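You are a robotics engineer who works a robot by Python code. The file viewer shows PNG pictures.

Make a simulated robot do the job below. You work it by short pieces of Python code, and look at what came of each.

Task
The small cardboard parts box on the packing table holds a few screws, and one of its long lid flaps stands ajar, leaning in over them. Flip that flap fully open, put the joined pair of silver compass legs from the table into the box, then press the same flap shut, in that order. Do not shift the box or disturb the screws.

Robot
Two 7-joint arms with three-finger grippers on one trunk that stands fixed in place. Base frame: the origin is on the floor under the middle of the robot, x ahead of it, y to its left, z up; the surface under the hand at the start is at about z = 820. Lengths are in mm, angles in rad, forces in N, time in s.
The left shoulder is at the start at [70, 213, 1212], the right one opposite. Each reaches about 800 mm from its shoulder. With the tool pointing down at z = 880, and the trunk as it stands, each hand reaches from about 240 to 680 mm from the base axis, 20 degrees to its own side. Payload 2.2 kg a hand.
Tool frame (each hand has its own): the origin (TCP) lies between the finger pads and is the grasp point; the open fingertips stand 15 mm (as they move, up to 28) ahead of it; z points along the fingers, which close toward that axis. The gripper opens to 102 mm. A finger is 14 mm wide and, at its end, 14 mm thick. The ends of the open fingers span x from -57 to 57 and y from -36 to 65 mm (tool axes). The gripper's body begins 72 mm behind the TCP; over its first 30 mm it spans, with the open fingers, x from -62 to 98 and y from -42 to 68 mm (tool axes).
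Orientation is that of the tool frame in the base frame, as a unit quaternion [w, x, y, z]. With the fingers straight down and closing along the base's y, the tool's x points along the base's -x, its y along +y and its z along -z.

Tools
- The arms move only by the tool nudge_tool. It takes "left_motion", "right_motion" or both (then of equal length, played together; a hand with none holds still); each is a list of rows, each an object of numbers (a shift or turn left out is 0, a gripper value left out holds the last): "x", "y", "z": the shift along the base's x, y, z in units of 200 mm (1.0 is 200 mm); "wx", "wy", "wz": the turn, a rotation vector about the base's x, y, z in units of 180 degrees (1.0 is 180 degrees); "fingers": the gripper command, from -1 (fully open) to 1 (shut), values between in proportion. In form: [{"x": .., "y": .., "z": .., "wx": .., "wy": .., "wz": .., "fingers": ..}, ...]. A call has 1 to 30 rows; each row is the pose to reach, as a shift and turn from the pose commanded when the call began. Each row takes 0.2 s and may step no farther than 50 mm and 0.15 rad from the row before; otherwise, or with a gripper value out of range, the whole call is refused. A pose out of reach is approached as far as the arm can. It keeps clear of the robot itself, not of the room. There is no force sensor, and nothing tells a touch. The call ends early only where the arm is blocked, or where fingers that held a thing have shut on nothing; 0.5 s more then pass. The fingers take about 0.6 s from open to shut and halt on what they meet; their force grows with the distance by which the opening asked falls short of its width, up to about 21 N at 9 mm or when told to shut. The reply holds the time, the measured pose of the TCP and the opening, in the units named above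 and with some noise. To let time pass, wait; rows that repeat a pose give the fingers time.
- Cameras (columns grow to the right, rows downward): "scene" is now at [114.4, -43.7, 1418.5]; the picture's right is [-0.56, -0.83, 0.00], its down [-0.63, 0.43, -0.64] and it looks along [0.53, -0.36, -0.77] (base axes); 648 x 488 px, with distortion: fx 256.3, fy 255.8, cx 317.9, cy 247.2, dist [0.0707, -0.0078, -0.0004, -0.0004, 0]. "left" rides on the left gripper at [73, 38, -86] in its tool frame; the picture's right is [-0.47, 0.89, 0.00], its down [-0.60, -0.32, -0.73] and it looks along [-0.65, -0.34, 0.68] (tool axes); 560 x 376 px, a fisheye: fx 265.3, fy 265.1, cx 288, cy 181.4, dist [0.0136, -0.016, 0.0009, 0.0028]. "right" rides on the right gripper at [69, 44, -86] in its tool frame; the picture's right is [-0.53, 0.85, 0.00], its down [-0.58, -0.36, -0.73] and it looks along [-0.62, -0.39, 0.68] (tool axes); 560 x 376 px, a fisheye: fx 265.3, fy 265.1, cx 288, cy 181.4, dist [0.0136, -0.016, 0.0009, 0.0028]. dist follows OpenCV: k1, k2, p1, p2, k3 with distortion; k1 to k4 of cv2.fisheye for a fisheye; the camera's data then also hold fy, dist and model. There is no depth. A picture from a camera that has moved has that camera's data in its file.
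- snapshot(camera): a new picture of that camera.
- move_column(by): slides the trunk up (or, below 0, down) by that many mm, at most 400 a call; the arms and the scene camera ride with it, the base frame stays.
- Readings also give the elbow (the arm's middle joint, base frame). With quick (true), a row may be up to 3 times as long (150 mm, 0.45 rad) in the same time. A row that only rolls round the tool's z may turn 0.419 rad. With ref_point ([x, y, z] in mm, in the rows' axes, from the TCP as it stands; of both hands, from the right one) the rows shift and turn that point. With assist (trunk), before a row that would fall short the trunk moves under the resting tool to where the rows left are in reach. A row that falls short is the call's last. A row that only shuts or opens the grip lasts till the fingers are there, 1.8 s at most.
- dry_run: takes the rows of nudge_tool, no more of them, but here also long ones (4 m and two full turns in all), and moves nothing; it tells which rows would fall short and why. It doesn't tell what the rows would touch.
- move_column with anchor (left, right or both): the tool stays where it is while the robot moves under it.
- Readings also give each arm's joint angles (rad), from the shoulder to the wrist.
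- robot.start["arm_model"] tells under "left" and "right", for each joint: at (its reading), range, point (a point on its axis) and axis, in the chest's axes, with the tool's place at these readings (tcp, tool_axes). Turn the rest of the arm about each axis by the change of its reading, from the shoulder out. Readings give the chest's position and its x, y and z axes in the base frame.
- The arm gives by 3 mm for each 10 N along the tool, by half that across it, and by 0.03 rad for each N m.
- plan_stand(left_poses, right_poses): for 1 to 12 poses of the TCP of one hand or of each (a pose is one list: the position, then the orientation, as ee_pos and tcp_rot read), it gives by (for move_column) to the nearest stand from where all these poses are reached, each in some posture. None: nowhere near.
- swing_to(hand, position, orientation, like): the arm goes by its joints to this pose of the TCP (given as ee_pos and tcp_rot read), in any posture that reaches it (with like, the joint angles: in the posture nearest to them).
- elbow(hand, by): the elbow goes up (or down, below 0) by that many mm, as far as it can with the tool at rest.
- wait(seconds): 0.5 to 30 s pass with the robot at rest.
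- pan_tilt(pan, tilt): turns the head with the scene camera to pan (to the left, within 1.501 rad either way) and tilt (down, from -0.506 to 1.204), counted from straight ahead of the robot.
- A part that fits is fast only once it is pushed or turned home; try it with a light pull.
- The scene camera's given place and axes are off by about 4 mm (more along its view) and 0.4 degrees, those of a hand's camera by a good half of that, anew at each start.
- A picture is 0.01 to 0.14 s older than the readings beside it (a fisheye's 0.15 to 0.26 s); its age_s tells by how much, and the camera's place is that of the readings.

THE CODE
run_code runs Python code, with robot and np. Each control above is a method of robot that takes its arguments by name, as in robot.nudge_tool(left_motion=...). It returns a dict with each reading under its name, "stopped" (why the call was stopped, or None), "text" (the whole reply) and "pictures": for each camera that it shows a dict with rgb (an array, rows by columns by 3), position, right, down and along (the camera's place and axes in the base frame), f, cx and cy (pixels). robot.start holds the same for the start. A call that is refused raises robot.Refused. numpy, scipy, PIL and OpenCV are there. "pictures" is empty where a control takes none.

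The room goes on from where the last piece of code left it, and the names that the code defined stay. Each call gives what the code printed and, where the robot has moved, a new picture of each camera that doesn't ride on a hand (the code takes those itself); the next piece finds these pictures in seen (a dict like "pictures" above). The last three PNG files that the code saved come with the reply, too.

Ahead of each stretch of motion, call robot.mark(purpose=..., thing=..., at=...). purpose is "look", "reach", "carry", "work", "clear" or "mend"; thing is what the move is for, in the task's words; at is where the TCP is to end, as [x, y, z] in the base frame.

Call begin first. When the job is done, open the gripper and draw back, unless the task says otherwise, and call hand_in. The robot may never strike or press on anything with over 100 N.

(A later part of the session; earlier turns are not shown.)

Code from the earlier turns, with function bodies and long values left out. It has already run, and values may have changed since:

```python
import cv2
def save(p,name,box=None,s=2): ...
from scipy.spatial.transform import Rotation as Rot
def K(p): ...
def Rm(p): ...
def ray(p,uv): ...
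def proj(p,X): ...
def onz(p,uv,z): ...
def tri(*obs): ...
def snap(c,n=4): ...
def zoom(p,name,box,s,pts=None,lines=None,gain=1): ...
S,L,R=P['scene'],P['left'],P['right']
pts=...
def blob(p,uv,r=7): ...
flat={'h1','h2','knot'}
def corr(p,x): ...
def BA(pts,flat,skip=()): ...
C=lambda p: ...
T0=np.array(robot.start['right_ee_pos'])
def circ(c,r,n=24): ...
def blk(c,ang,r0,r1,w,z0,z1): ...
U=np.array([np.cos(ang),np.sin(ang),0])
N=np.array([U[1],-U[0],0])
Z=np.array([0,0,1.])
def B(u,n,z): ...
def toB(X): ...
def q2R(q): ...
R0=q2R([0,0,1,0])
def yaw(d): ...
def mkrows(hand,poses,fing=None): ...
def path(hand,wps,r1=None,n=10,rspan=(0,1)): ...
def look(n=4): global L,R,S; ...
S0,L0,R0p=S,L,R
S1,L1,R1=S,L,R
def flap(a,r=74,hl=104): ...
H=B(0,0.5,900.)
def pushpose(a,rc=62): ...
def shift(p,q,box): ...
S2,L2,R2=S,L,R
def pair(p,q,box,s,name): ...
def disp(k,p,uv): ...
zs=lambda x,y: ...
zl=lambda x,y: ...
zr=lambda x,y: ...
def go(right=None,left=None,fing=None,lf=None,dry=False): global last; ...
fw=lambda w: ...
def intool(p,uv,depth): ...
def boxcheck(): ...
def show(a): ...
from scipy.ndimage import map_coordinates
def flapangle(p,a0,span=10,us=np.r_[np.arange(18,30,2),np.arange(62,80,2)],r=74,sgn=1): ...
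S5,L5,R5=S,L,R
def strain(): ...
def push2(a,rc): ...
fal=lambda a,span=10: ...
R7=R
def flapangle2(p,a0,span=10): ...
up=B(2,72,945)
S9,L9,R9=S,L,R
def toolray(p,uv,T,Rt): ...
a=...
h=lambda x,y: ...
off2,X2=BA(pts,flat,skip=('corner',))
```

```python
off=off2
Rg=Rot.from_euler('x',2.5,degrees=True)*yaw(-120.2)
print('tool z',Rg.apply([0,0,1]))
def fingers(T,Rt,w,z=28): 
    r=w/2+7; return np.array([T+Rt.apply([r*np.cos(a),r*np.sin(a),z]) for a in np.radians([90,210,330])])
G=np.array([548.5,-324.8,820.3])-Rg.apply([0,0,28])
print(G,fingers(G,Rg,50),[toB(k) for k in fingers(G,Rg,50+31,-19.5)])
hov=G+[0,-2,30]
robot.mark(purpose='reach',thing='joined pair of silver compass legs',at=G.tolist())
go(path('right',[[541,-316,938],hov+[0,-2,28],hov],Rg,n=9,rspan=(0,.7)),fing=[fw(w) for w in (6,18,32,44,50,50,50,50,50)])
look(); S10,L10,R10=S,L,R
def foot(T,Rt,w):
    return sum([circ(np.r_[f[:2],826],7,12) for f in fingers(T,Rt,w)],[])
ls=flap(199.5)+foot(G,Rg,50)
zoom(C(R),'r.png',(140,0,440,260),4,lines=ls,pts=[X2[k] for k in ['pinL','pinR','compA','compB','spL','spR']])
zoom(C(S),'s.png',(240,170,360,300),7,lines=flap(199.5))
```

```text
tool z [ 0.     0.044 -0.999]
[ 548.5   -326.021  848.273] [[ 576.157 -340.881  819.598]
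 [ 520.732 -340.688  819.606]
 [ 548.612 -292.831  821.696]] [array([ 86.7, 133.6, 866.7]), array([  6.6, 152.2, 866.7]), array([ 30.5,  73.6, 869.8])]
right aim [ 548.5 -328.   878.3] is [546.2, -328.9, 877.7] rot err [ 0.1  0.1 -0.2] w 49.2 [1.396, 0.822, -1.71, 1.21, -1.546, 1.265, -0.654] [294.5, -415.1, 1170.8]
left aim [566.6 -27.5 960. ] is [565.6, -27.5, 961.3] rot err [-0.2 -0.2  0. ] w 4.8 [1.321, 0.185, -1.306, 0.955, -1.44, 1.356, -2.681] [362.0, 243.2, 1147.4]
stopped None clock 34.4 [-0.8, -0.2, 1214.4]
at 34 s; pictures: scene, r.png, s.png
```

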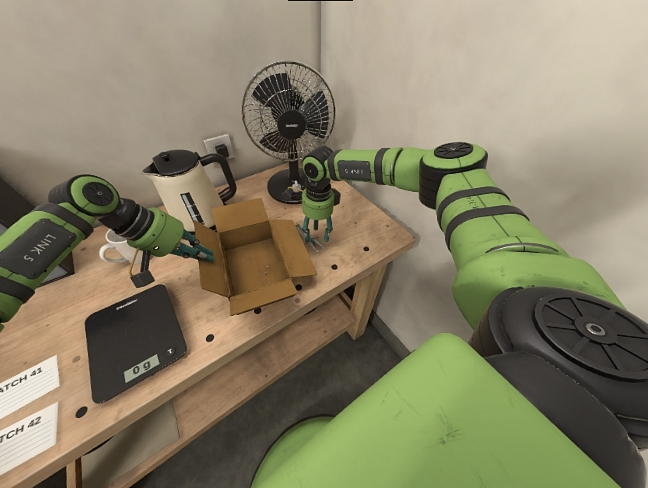

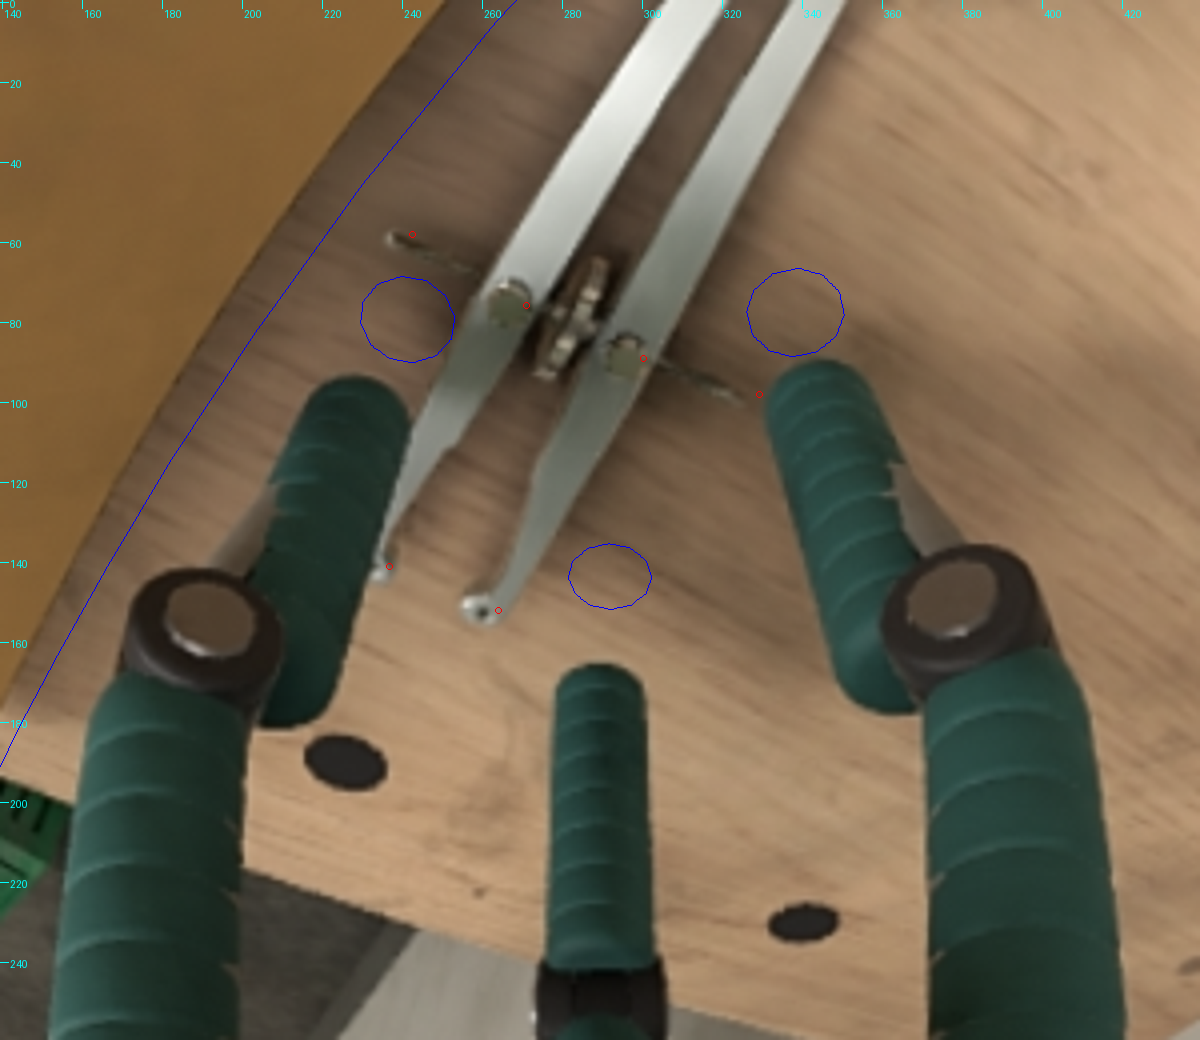

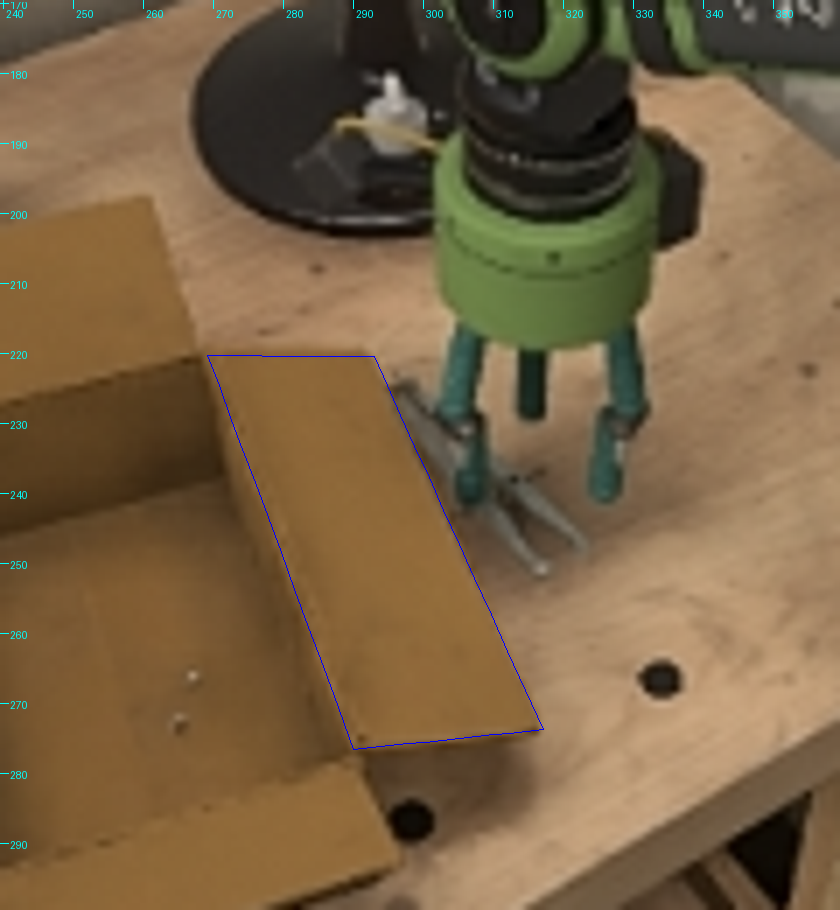

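```python
camoff=R0.inv().apply(R0p['position']-T0); print(camoff)
Rt=q2R(last['right_tcp_rot']); Tc=R['position']-Rt.apply(camoff); print('TCP by camera',Tc,'read',last['right_ee_pos'])
z4=lambda x,y:(140+x/4-.5,y/4-.5)
for p in (C(R),R):
    for k,uv in [('pinL',z4(507,306)),('pinR',z4(624,358)),('compB',z4(482,610)),('spL',z4(388,237)),('spR',z4(742,398)),('h2',z4(345,762)),('h1',z4(803,922))]:
        print(k,(onz(p,uv,X2[k][2])-Tc).round(1),(onz(p,uv,X2[k][2])-X2[k]).round(1))
    print('flap edge',[toB(onz(p,z4(*uv),876.5)) for uv in [(445,0),(250,262),(100,500)]])
    for uv,a,s in [(z4(210,620),-30,1),(z4(950,600),90,-1)]:
        e=np.array([np.cos(np.radians(a)),np.sin(np.radians(a)),0]); tt=np.array([-e[1],e[0],0])
        o,d=toolray(p,uv,Tc,Rt)
        print('knuckle',[(lambda x:(round(x@e,1),round(x[2],1)))(o+d*(s*hh-o@tt)/(d@tt)) for hh in (7,)])
```

```text
[ 69.1  44.6 -84.8]
TCP by camera [ 547.626 -325.881  879.655] read [546.2, -328.9, 877.7]
pinL [ 12.4  21.6 -47.1] [-1.3  2.3  0. ]
pinR [ 12.5   3.8 -48. ] [-1.2  2.4  0. ]
compB [-39.2   2.5 -47.8] [-1.3  2.5  0. ]
spL [ 11.4  40.6 -54.7] [-1.8  3.   0. ]
spR [ 11.8 -16.6 -56. ] [-1.9  2.   0. ]
h2 [-104.2    8.9  -61.6] [-0.4  2.6  0. ]
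h1 [-104.2 -111.5  -61.6] [-0.3  3.1  0. ]
flap edge [array([ 84.2,  65.4, 876.5]), array([ 54. ,  65.5, 876.5]), array([ 19.1,  65.2, 876.5])]
knuckle [(np.float64(39.7), np.float64(-21.5))]
knuckle [(np.float64(39.0), np.float64(-21.3))]
pinL [ 14.6  21.9 -47.1] [0.9 2.5 0. ]
pinR [ 14.6   4.1 -48. ] [0.9 2.7 0. ]
compB [-36.8   3.  -47.8] [1.1 3.  0. ]
spL [ 13.6  40.7 -54.7] [0.4 3.1 0. ]
spR [ 13.9 -16.1 -56. ] [0.2 2.4 0. ]
h2 [-101.4    9.6  -61.6] [2.3 3.3 0. ]
h1 [-101.8 -110.2  -61.6] [2.1 4.4 0. ]
flap edge [array([ 86.2,  64.9, 876.5]), array([ 56.2,  65. , 876.5]), array([ 21.6,  64.5, 876.5])]
knuckle [(np.float64(40.0), np.float64(-18.9))]
knuckle [(np.float64(40.4), np.float64(-19.6))]
at 34 s; pictures: none, as the robot has not moved
```

```python
G=np.array([548.8,-325.4,848.0])
go(path('right',[G+[0,0,12],G],n=5))
look(); R11=R
zoom(C(R),'r.png',(140,0,440,260),4,lines=flap(199.5),pts=[X2[k] for k in ['pinL','pinR','compA','compB','spL','spR']])
zoom(C(S),'s.png',(240,170,360,300),7)
```

```text
right aim [ 548.8 -325.4  848. ] is [548.8, -325.9, 848.2] rot err [ 0.1  0.1 -0.2] w 49.2 [1.337, 0.784, -1.714, 1.148, -1.553, 1.21, -0.675] [297.6, -407.0, 1154.6]
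left aim [566.6 -27.5 960. ] is [565.6, -27.5, 961.3] rot err [-0.2 -0.2  0. ] w 4.8 [1.321, 0.185, -1.306, 0.955, -1.44, 1.356, -2.681] [362.0, 243.2, 1147.4]
stopped None clock 35.8 [-0.8, -0.2, 1214.4]
at 36 s; pictures: scene, r.png, s.png
```

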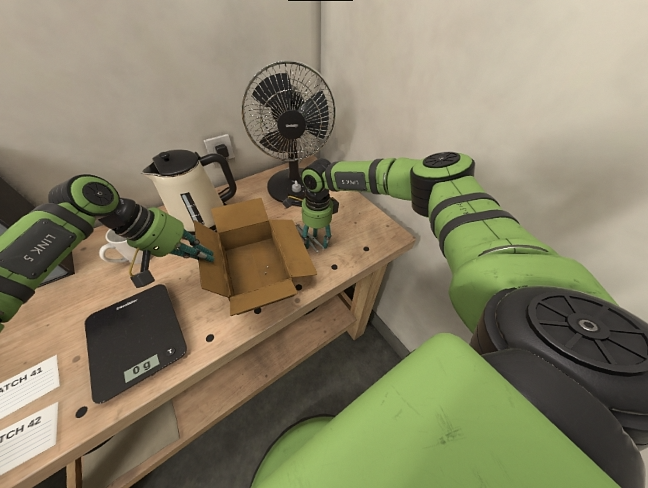

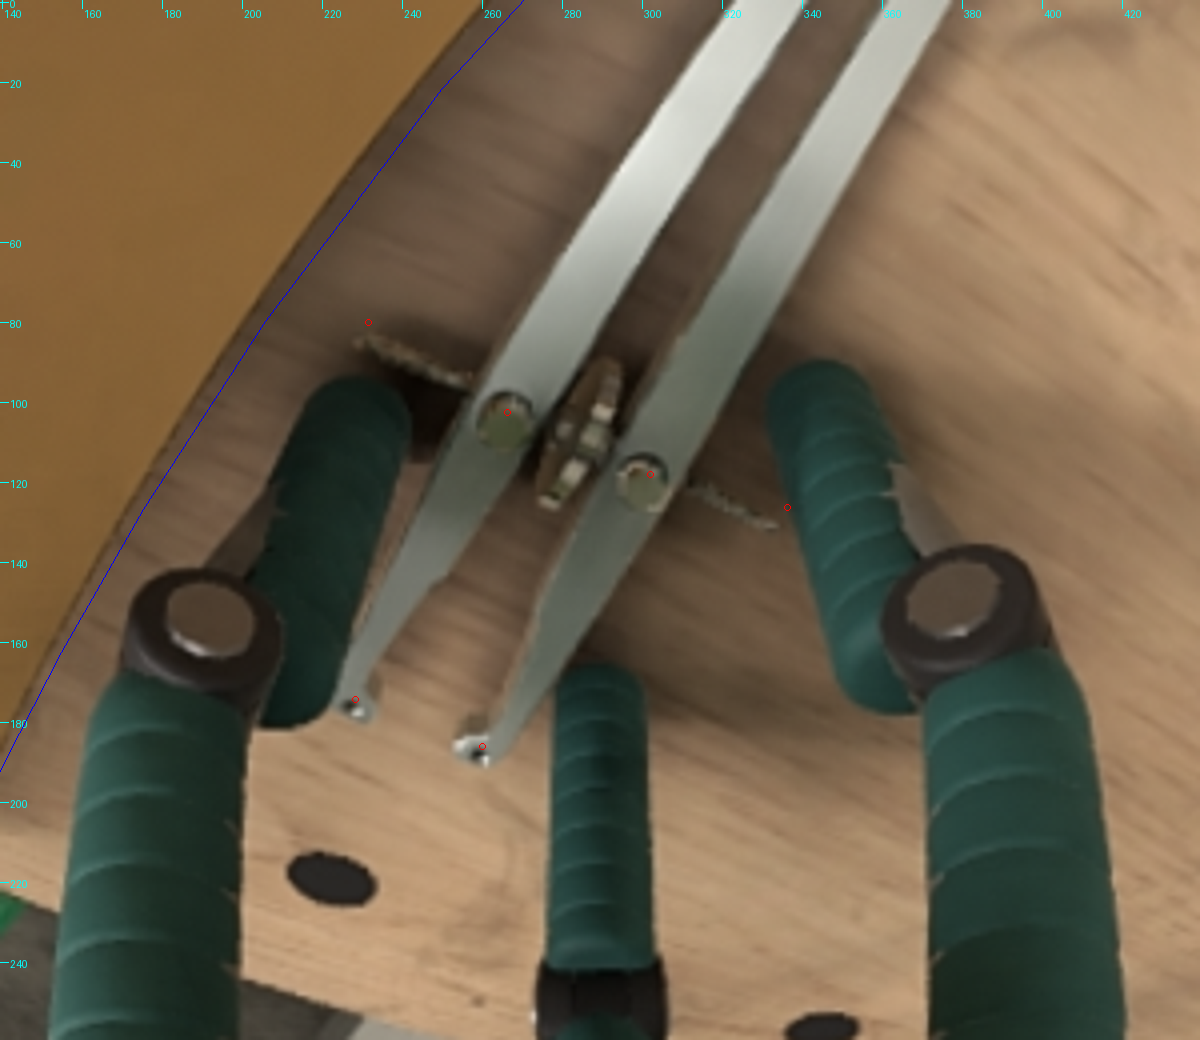

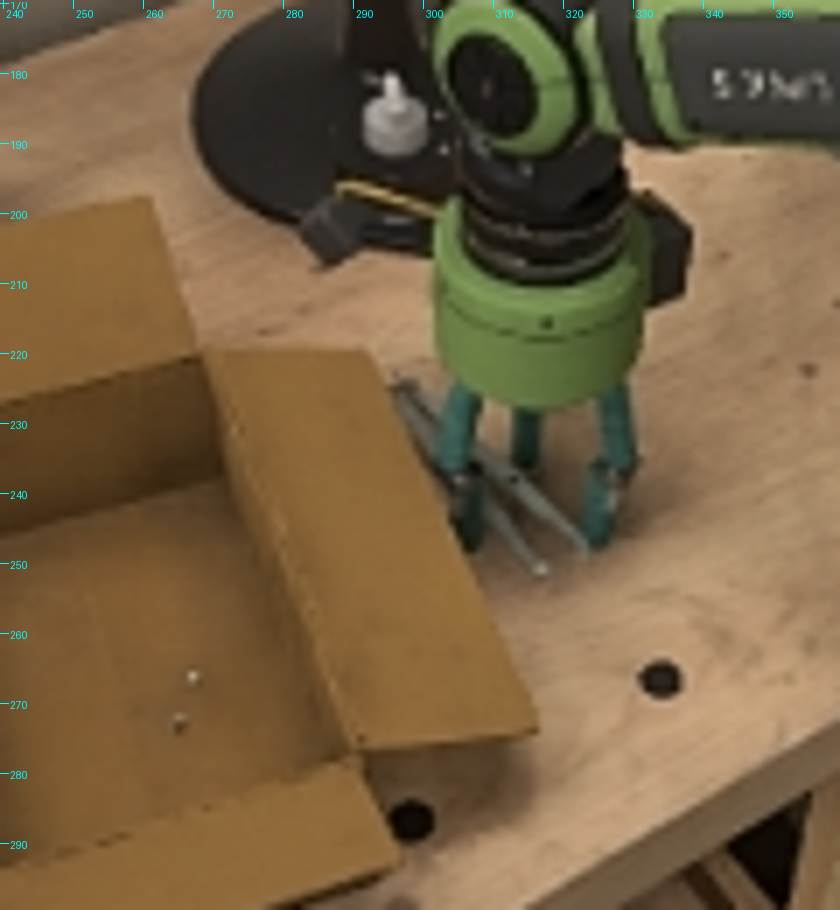

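```python
go([(G,Rg)]*2,fing=[fw(42),fw(28)])
R12=dict(snap('right'),cam='right')
zoom(R12,'l.png',(140,0,440,260),3)
if 30<last['right_width']<45:
    robot.mark(purpose='carry',thing='joined pair of silver compass legs',at=B(-15,-87,856).tolist())
    go(path('right',[G+[0,-4,25]],n=4))
look(); R13=R
zoom(R,'r.png',(140,0,440,260),3)
zoom(C(S),'s.png',(240,170,360,300),7)
```

```text
right aim [ 548.8 -325.4  848. ] is [548.5, -325.7, 848.6] rot err [-0.1 -0.1 -0.2] w 36.7 [1.339, 0.787, -1.714, 1.155, -1.557, 1.206, -0.67] [295.5, -409.3, 1157.4]
left aim [566.6 -27.5 960. ] is [565.6, -27.5, 961.3] rot err [-0.2 -0.2  0. ] w 4.8 [1.321, 0.185, -1.306, 0.953, -1.44, 1.356, -2.681] [363.9, 237.6, 1146.5]
stopped None clock 36.8 [-0.9, -0.2, 1214.5]
right aim [ 548.8 -329.4  873. ] is [548.4, -329.2, 872.9] rot err [-0.  -0.2 -0.3] w 36.7 [1.381, 0.817, -1.703, 1.196, -1.552, 1.255, -0.663] [292.1, -415.1, 1167.0]
left aim [566.6 -27.5 960. ] is [565.6, -27.6, 961.3] rot err [-0.2 -0.2  0. ] w 4.8 [1.321, 0.185, -1.306, 0.953, -1.44, 1.356, -2.681] [364.3, 241.8, 1146.5]
stopped None clock 38.0 [-0.8, -0.2, 1214.4]
at 38 s; pictures: scene, l.png, r.png, s.png
```

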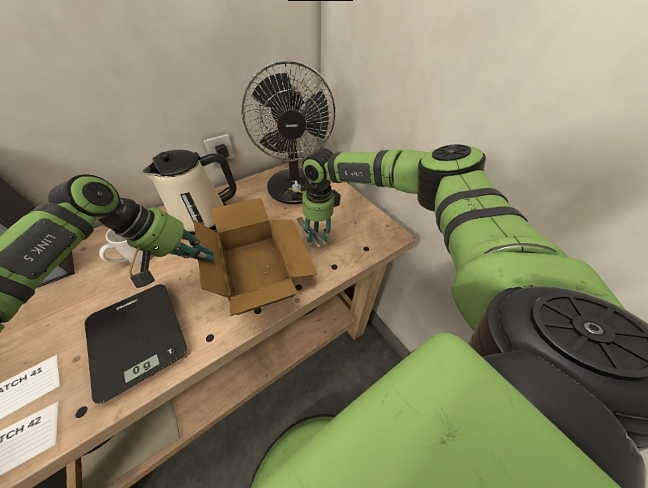

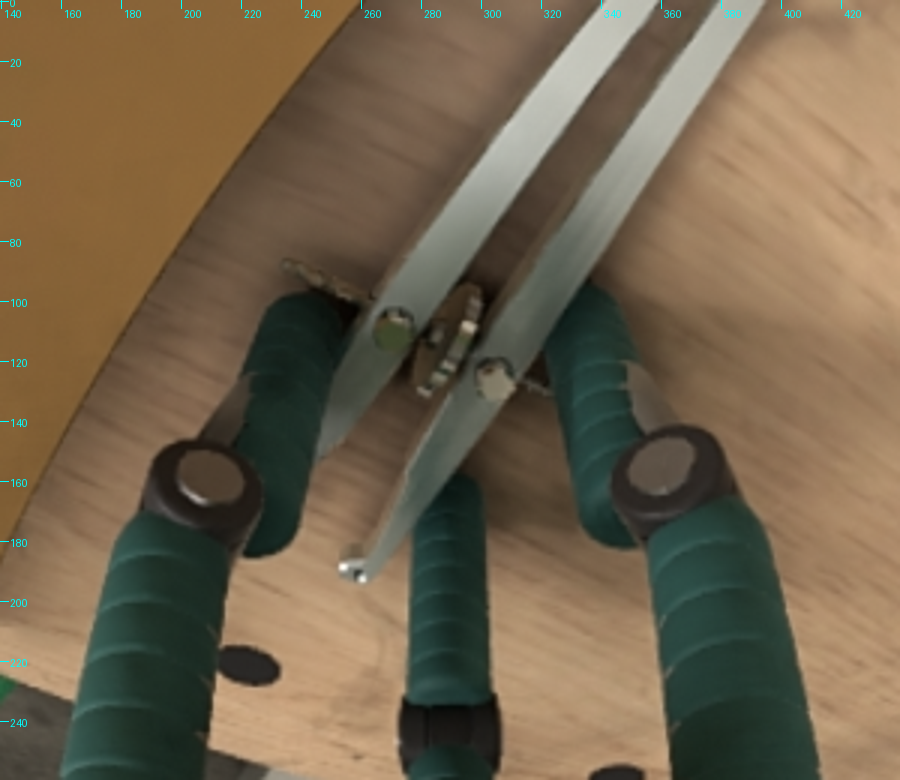

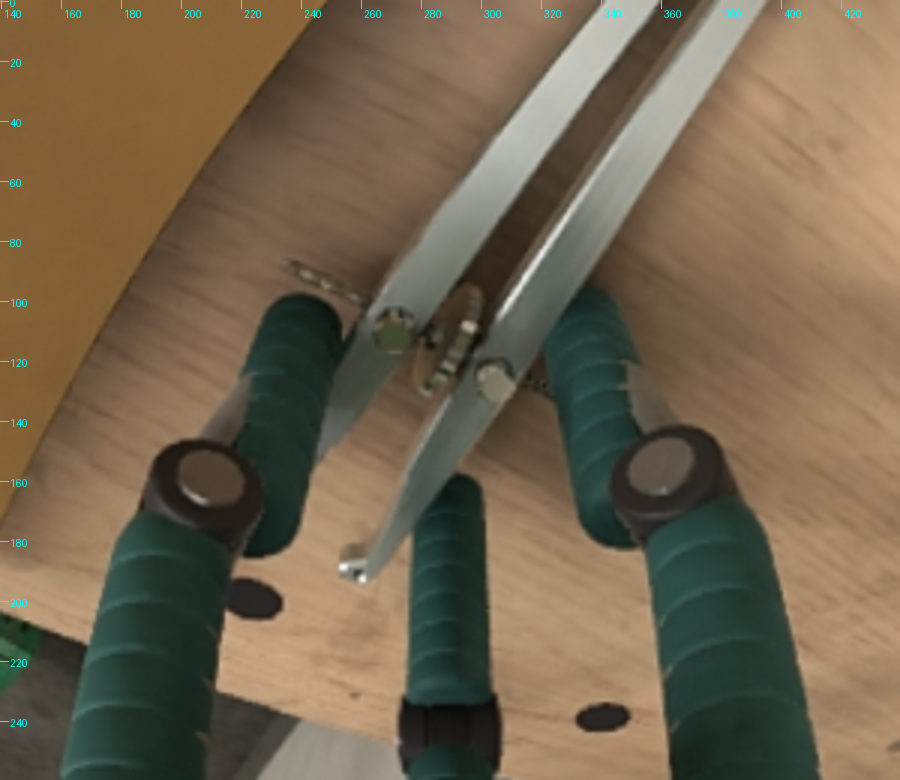

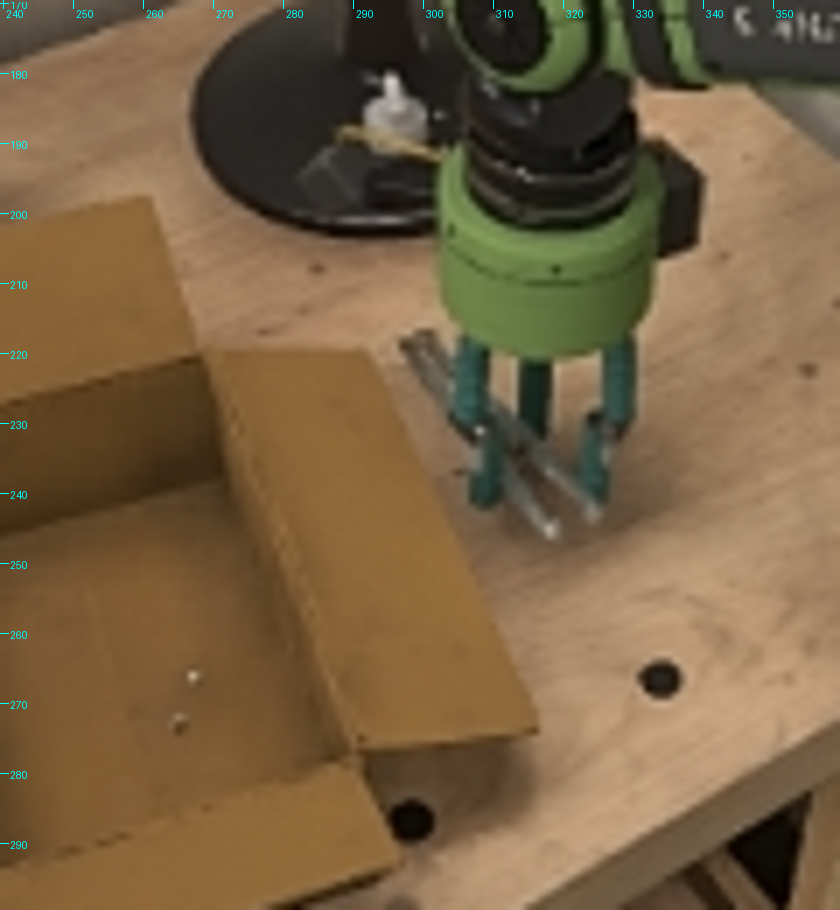

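```python
Xf,e=tri((C(R1),(178,85.5)),(C(R7),h(107,211)),(C(R9),h(122,180)),(C(R5),h(235,169))); print('floor corner',toB(Xf),e)
Rp=Rot.from_euler('z',-13,degrees=True)*Rg
PL=B(-17,-88,854)
pc=path('right',[G+[-2,-5,70],B(15,75,954),B(-8,-10,962),B(-16,-76,948),B(-17,-87,912)],Rp,n=15,rspan=(0.15,.8))
print(np.array([toB(p) for p,r in pc]))
r=go(pc+[(PL,Rp)],dry=True)
if 'every row is in reach' in r['text']:
    go(pc)
    look(); R14=R; boxcheck()
    zoom(C(R),'r.png',(0,0,560,376),2,lines=foot(PL,Rp,50),pts=[X2['screw1'],X2['screw2']])
    zoom(C(L),'l.png',(0,0,560,376),2)
    zoom(C(S),'s.png',(170,150,350,330),5)
```

```text
floor corner [-108.5 -144.2  824.1] [1.8, 0.3, 1.0, 1.3]
[[ 42.1 122.8 886. ]
 [ 41.6 123.3 902. ]
 [ 40.5 123.6 917.9]
 [ 34.9 116.  932.9]
 [ 23.6  95.6 946.8]
 [ 14.2  72.3 954.5]
 [  7.3  48.8 958.1]
 [  0.4  23.3 960.7]
 [ -6.1  -2.  961.9]
 [-11.2 -27.5 961. ]
 [-14.1 -53.6 956.7]
 [-15.7 -72.1 950.5]
 [-16.5 -80.6 941.2]
 [-16.9 -85.4 925.7]
 [-17.  -87.  912. ]]
every row is in reach
right aim [ 539.4 -112.2  912. ] is [540.0, -112.1, 910.9] rot err [ 0.   0.  -0.1] w 36.7 [1.482, 0.464, -1.719, 1.379, -1.595, 1.332, 0.105] [349.1, -321.9, 1178.8]
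left aim [566.6 -27.5 960. ] is [565.6, -27.7, 961.3] rot err [-0.2 -0.2  0. ] w 4.8 [1.328, 0.187, -1.304, 0.958, -1.436, 1.361, -2.676] [362.7, 243.1, 1145.2]
stopped None clock 41.6 [-1.2, 0.1, 1210.8]
box moved (u,n): [('nearL', array([0. , 0.3]), 0.918), ('leftN', array([-1.5,  0.3]), 0.994), ('farflapL', array([-20.4,  -3.2]), 0.874)]
at 42 s; pictures: scene, r.png, l.png, s.png
```

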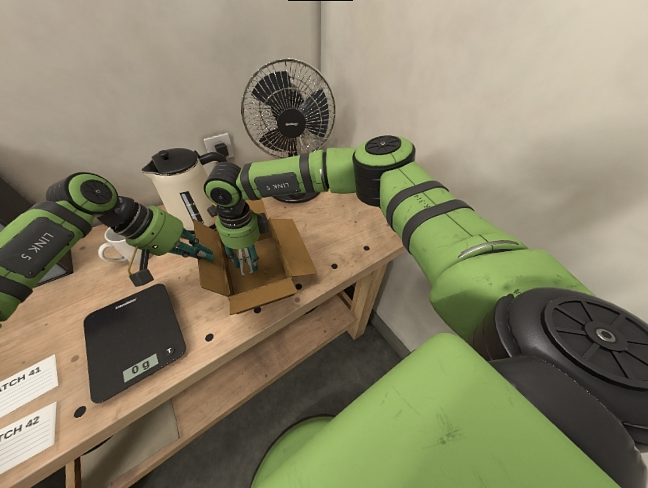

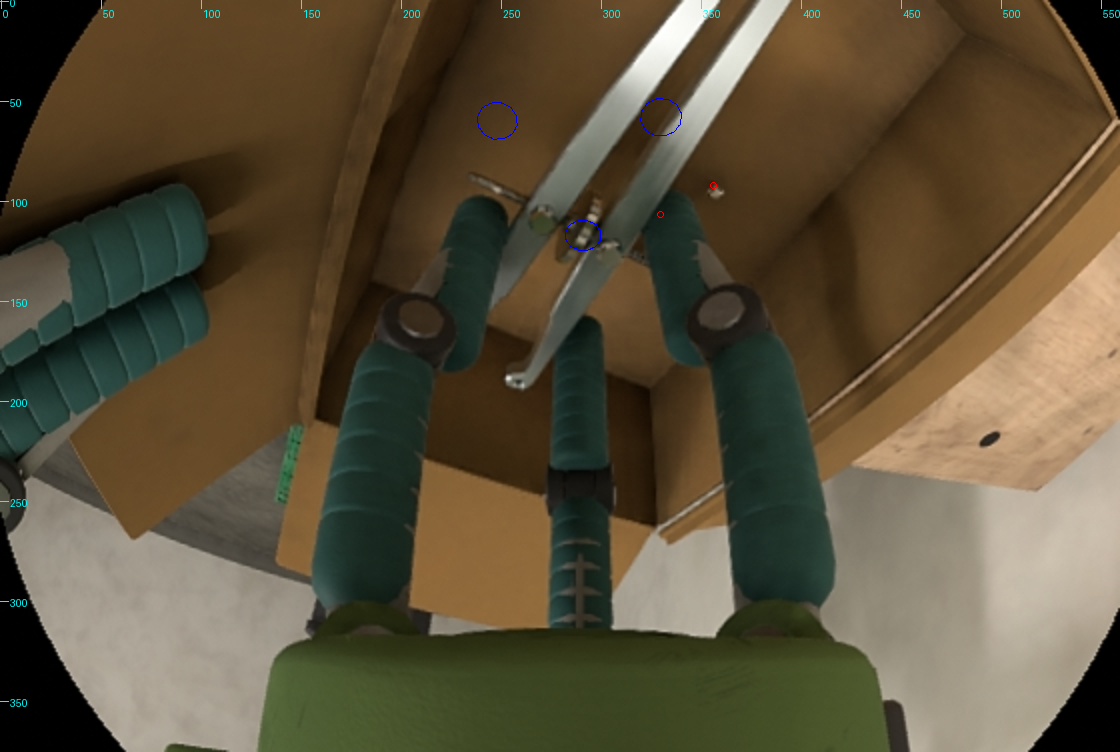

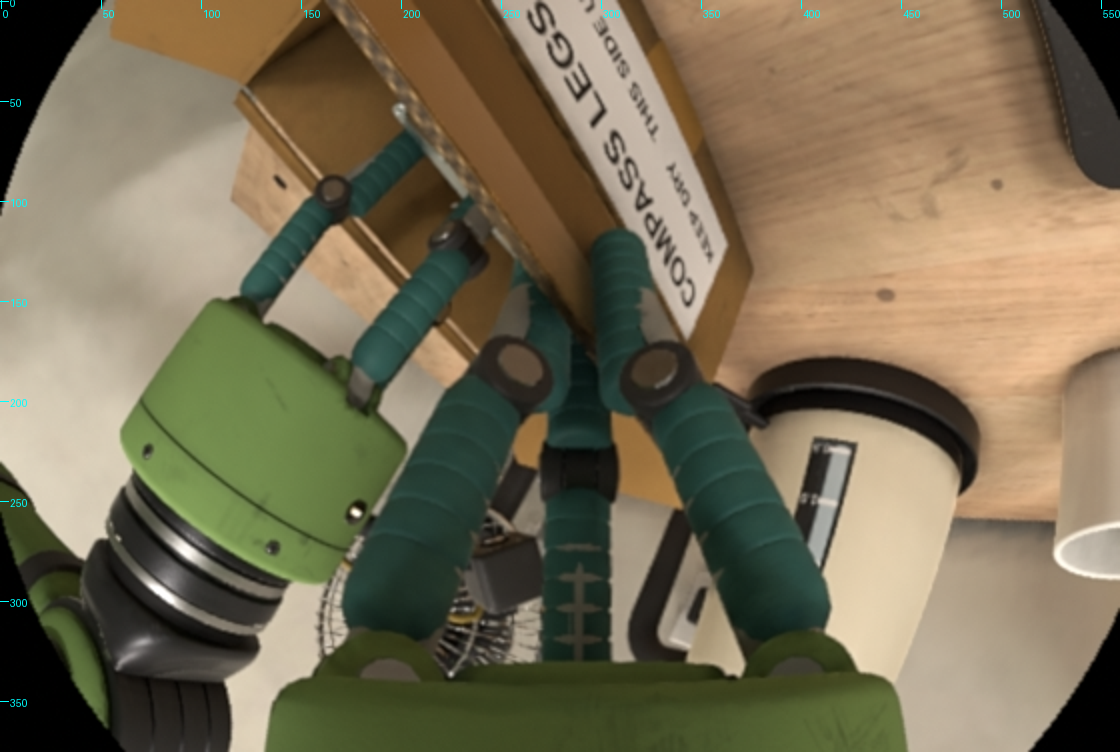

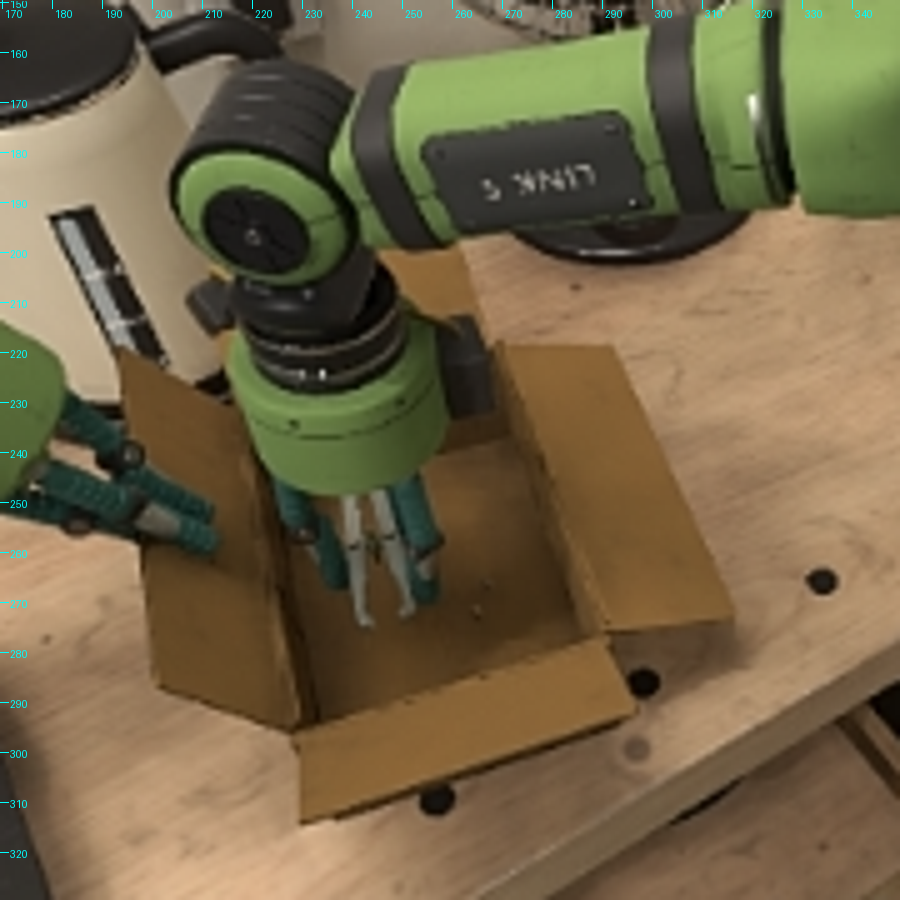

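```python
Xf,e=tri((C(R1),(178,85.5)),(C(R7),h(107,211)),(C(R9),h(122,180)),(C(R5),h(235,169)),(C(R14),h(372,280))); print('floor corner',toB(Xf),e)
Xf2,e=tri((C(R14),h(965,35)),(C(S9),(170+511/5-.5,150+440/5-.5)),(C(L0),zl(560,725))); print('far corner',toB(Xf2),e)
PL=B(-17,-87.5,853)
go(path('right',[PL+[0,0,10],PL],n=8))
look(); R15=R; boxcheck()
print('compass in hand',shift(R13,R,(260,90,320,140)))
zoom(C(R),'r.png',(0,0,560,376),2,pts=[X2['screw1'],X2['screw2']])
zoom(C(S),'s.png',(170,150,350,330),5)
```

```text
floor corner [-108.5 -144.2  824.2] [1.8, 0.2, 1.0, 1.3, 0.2]
far corner [104.7  -2.7 826.6] [0.2, 0.4, 0.4]
right aim [ 539.5 -111.7  853. ] is [539.3, -111.7, 853.1] rot err [ 0.1 -0.1 -0.1] w 36.7 [1.391, 0.421, -1.777, 1.292, -1.635, 1.22, 0.08] [350.5, -309.5, 1154.5]
left aim [566.6 -27.5 960. ] is [565.6, -27.7, 961.3] rot err [-0.2 -0.2  0. ] w 4.8 [1.328, 0.187, -1.304, 0.958, -1.436, 1.361, -2.676] [362.7, 243.1, 1145.2]
stopped None clock 43.7 [-1.3, 0.1, 1210.7]
box moved (u,n): [('nearL', array([0. , 0.1]), 0.942), ('leftN', array([-1.5,  0.3]), 0.994), ('farflapL', array([ 5. , -5.4]), 0.467)]
compass in hand (array([1.23, 0.04], dtype=float32), 0.765)
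at 44 s; pictures: scene, r.png, s.png
```

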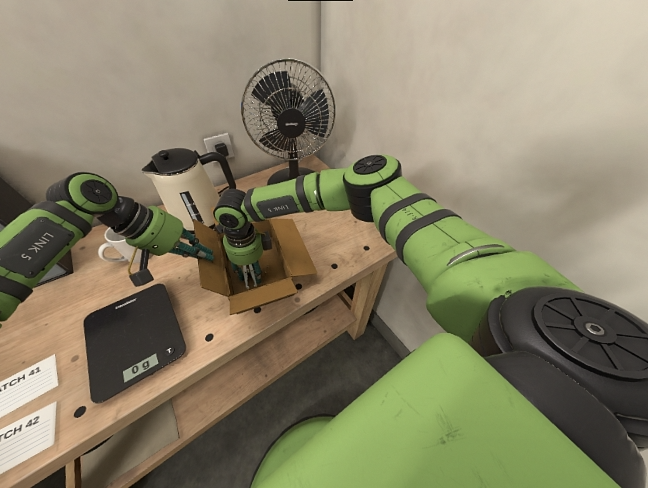

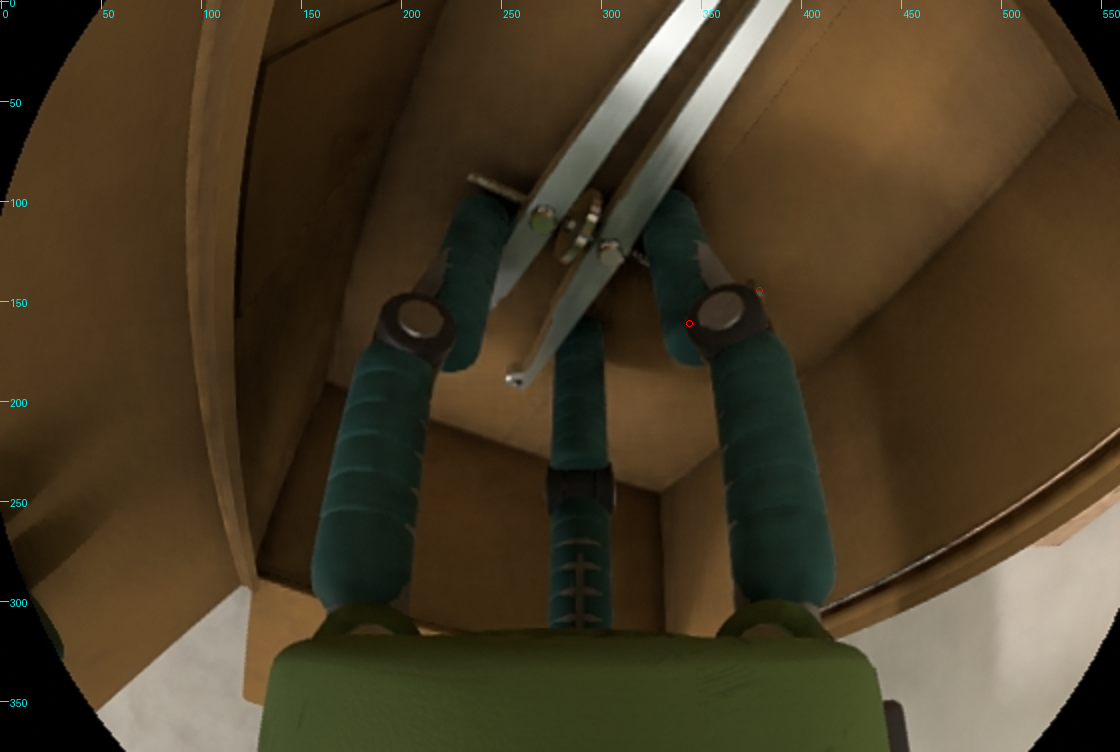

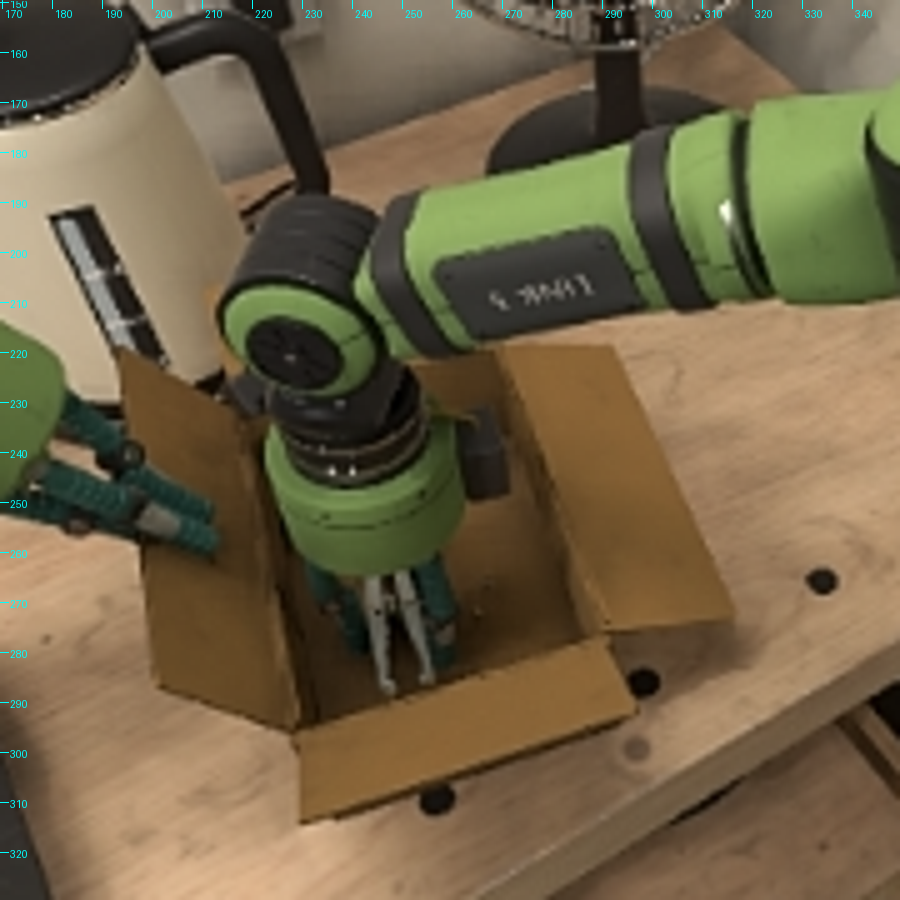

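```python
zs_=[tri((C(R14),h(*a)),(C(R15),h(*b)))[0][2] for a,b in [((372,280),(328,382)),((652,388),(661,491)),((965,35),(1078,95))]]; print('floor',zs_)
assert np.mean(zs_)>820.5
out=B(-12,-72,950)
robot.mark(purpose='clear',thing='compass legs in the box',at=out.tolist())
go([(PL,Rp)],fing=fw(47))
go(path('right',[B(-17,-87,875),B(-16,-84,915),out],n=6))
look(); R16=R; S16=S; boxcheck()
zoom(C(R),'r.png',(0,0,560,376),2,pts=[X2['screw1'],X2['screw2']],lines=flap(199.5))
zoom(C(S),'s.png',(170,150,350,330),5,lines=flap(199.5))
```

```text
floor [np.float64(827.1), np.float64(821.2), np.float64(823.4)]
right aim [ 539.5 -111.7  853. ] is [538.8, -111.6, 852.6] rot err [-0.1  0.1 -0. ] w 45.7 [1.391, 0.419, -1.777, 1.292, -1.637, 1.22, 0.08] [347.0, -310.3, 1152.5]
left aim [566.6 -27.5 960. ] is [565.6, -27.7, 961.3] rot err [-0.2 -0.2  0. ] w 4.8 [1.328, 0.187, -1.304, 0.958, -1.436, 1.361, -2.676] [362.7, 243.1, 1145.2]
stopped None clock 44.3 [-1.3, 0.1, 1210.7]
right aim [ 540.8 -128.   950. ] is [540.4, -127.6, 949.6] rot err [-0.1  0.1 -0. ] w 45.7 [1.553, 0.515, -1.703, 1.424, -1.546, 1.388, 0.091] [342.4, -338.5, 1203.0]
left aim [566.6 -27.5 960. ] is [565.6, -27.8, 961.3] rot err [-0.2 -0.2  0. ] w 4.8 [1.328, 0.187, -1.304, 0.958, -1.436, 1.361, -2.676] [362.7, 243.1, 1145.2]
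stopped None clock 46.1 [-1.2, 0.2, 1210.7]
box moved (u,n): [('nearL', array([-0.1,  0.1]), 0.951), ('leftN', array([-1.5,  0.2]), 0.994), ('farflapL', 'fail')]
at 46 s; pictures: scene, r.png, s.png
```

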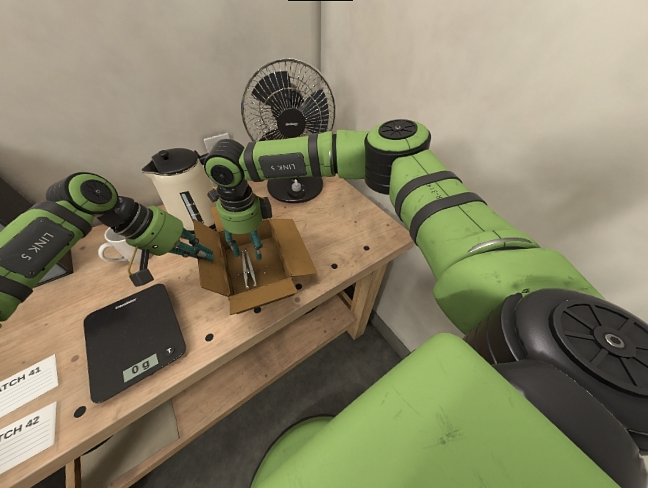

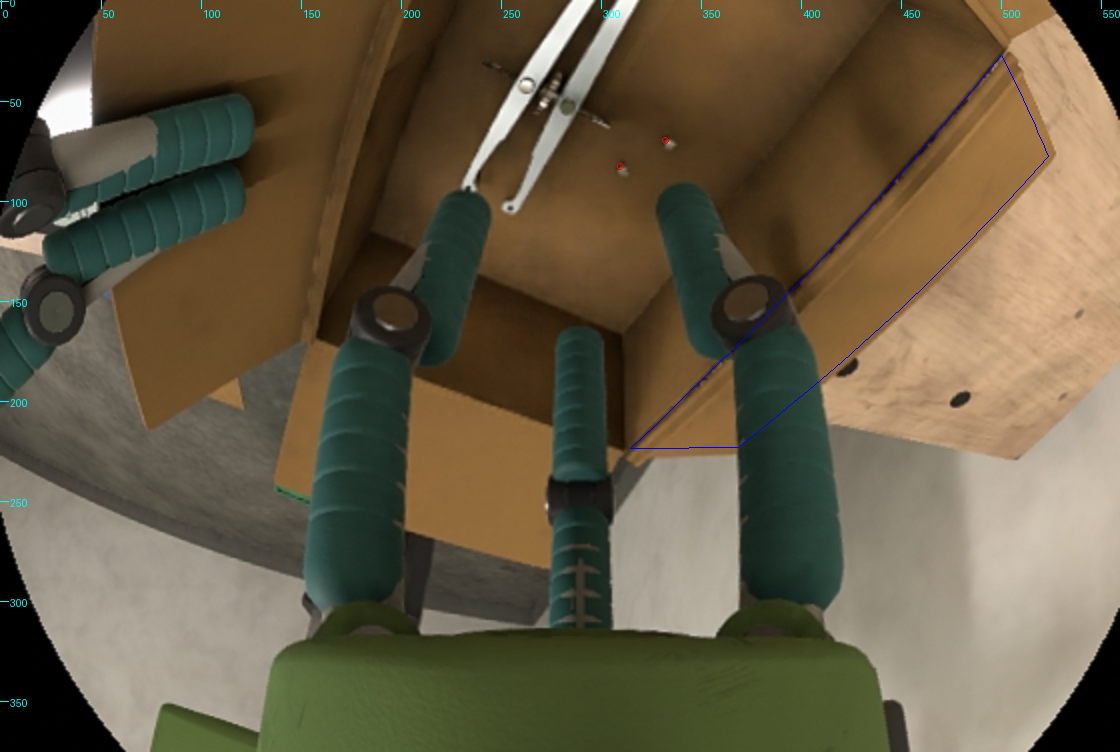

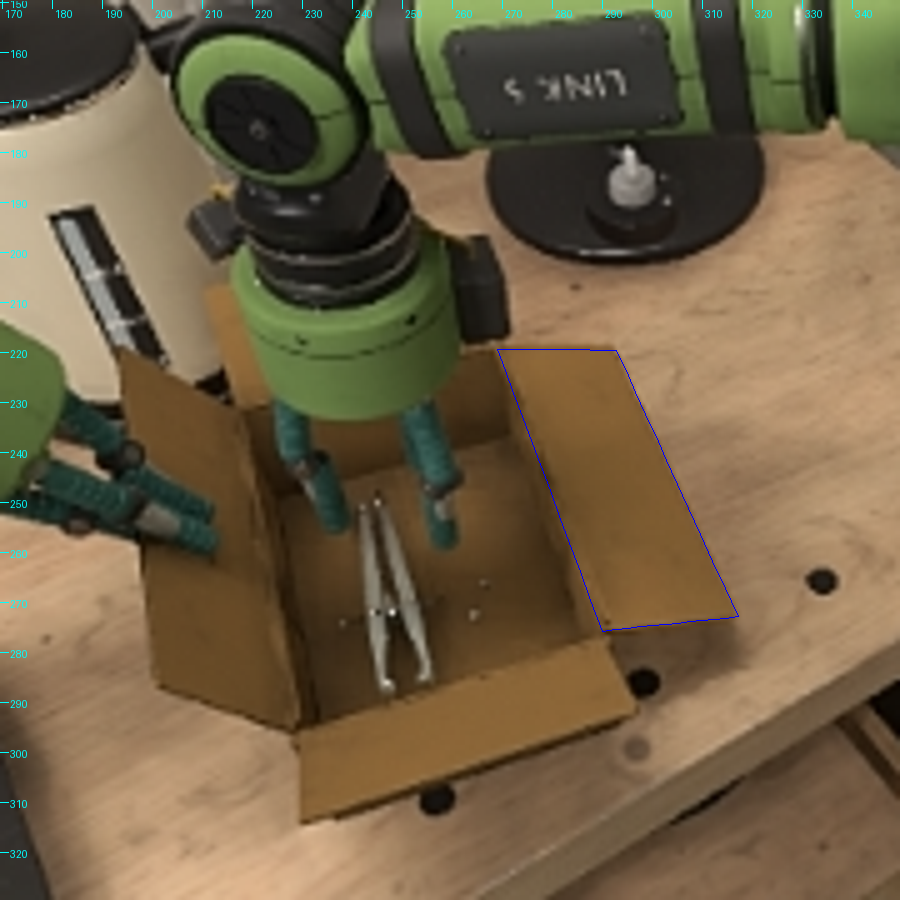

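```python
for uv in [h(900,321),h(1052,162),h(1000,218)]:
    o,d=ray(C(R16),uv); print(toB(o+d*(68-(o-B(0,0,0))@N)/(d@N)))
def Rtilt(b):
    r=Rot.from_rotvec(U*np.radians(b))*yaw(-73.3); return r
print(toB(B(0,0,0)+Rtilt(58).apply([0,0,100])))
Hc=np.array([0.5,901.])
def closepose(a,b,rc=56,gap=0):
    ar,br=np.radians([a,b]); e=np.array([-np.cos(ar),np.sin(ar)]); o=np.array([np.sin(ar),np.cos(ar)])
    d=np.array([-np.sin(br),-np.cos(br)]); m=np.array([-np.cos(br),np.sin(br)])
    if a>90+b:
        E=Hc+72.5*e+1.5*o; s=72.5-rc+5+3*(a-90-b)/52
        tip=E+d*s-m*(10.5+gap)
    else:
        c=Hc+rc*e+o*(6.5+gap+max(0,14.5*(m@o))); tip=c-5.5*m+5*d
    T=tip-28*d; return B(0,T[0],T[1]),Rtilt(b)
beta=lambda a:float(np.interp(a,[0,140,200],[15,58,58]))
for a in range(200,-1,-20): print(a,toB(closepose(a,beta(a))[0]))
hook=closepose(200,58,gap=6)[0]; print('hook',toB(hook))
pre=hook+N*26+Z*10
pa=path('right',[B(-6,-10,955),B(0,70,940),B(0,113,905),pre],Rtilt(58),n=17,rspan=(0.04,.92))
print(np.array([np.r_[toB(p),toB(p+r.apply([0,0,28]))[1:]] for p,r in pa]))
r=go(pa+[(hook,Rtilt(58))]+[closepose(a,beta(a)) for a in range(200,-1,-20)],dry=True)
if 'every row is in reach' in r['text']:
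    robot.mark(purpose='reach',thing='opened long lid flap: under its edge',at=hook.tolist())
    go(pa,fing=[fw(w) for w in np.clip(np.linspace(46,-40,17),0,100)])
    show(199.5); R17=R
```

```text
[  6.6  68.  882. ]
[102.6  68.  880.6]
[ 69.   68.  880.1]
[ -0.  -84.8 -53. ]
200 [  0.   76.6 867.7]
180 [ -0.   82.5 893.1]
160 [ -0.   79.6 918.6]
140 [ -0.   70.  939.5]
120 [ -0.   55.6 956.1]
100 [ -0.   36.9 967.1]
80 [ -0.   16.1 971.5]
60 [ -0.   -4.6 968.9]
40 [  0.  -22.8 959.9]
20 [ -0.  -36.4 946. ]
0 [ -0.  -44.2 932. ]
hook [  0.   79.8 862.7]
[[-11.2 -64.6 951.3 -65.8 923.3]
 [-10.2 -54.9 952.7 -57.  924.8]
 [ -9.1 -43.1 953.9 -46.7 926.1]
 [ -7.8 -29.7 954.6 -35.  927.2]
 [ -6.4 -14.9 955.  -22.2 928.1]
 [ -5.    1.  954.6  -8.2 928.4]
 [ -3.5  18.1 952.8   6.8 927.5]
 [ -2.1  35.7 949.6  22.2 925.3]
 [ -0.9  52.7 945.4  37.2 922.4]
 [ -0.1  68.5 940.5  51.  918.9]
 [  0.3  84.6 933.6  65.4 913.5]
 [  0.2 100.5 923.5  79.8 904.9]
 [  0.  110.8 912.4  88.8 895.1]
 [ -0.  113.  901.7  89.9 885.8]
 [ -0.  112.  890.8  88.2 876. ]
 [ -0.  109.4 880.7  85.6 865.9]
 [ -0.  105.8 872.7  82.1 857.8]]
every row is in reach
right aim [ 511.5 -303.8  872.7] is [512.4, -303.4, 872.2] rot err [ 0.1  0.  -0.2] w 0.0 [0.901, 1.018, -1.293, 1.052, -0.599, 1.143, -2.353] [217.7, -456.7, 1105.5]
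left aim [566.6 -27.5 960. ] is [565.6, -27.8, 961.3] rot err [-0.2 -0.2  0. ] w 4.8 [1.326, 0.187, -1.304, 0.958, -1.438, 1.36, -2.676] [362.0, 244.5, 1145.7]
stopped None clock 50.0 [-0.6, 0.4, 1210.4]
box moved (u,n): [('nearL', array([ 0.1, -0.1]), 0.937), ('leftN', array([-1.9,  0.9]), 0.906), ('farflapL', array([-6.7,  2.3]), 0.992)]
in left cam: label (array([-0.07,  0.17], dtype=float32), 0.996) near flap tip (array([0.04, 0.13], dtype=float32), 0.975) rimNR (array([ 0.68, -0.77], dtype=float32), 0.705) knot (array([-6.84,  0.18], dtype=float32), 0.924)
at 50 s; pictures: scene, r.png, l.png, s.png
```

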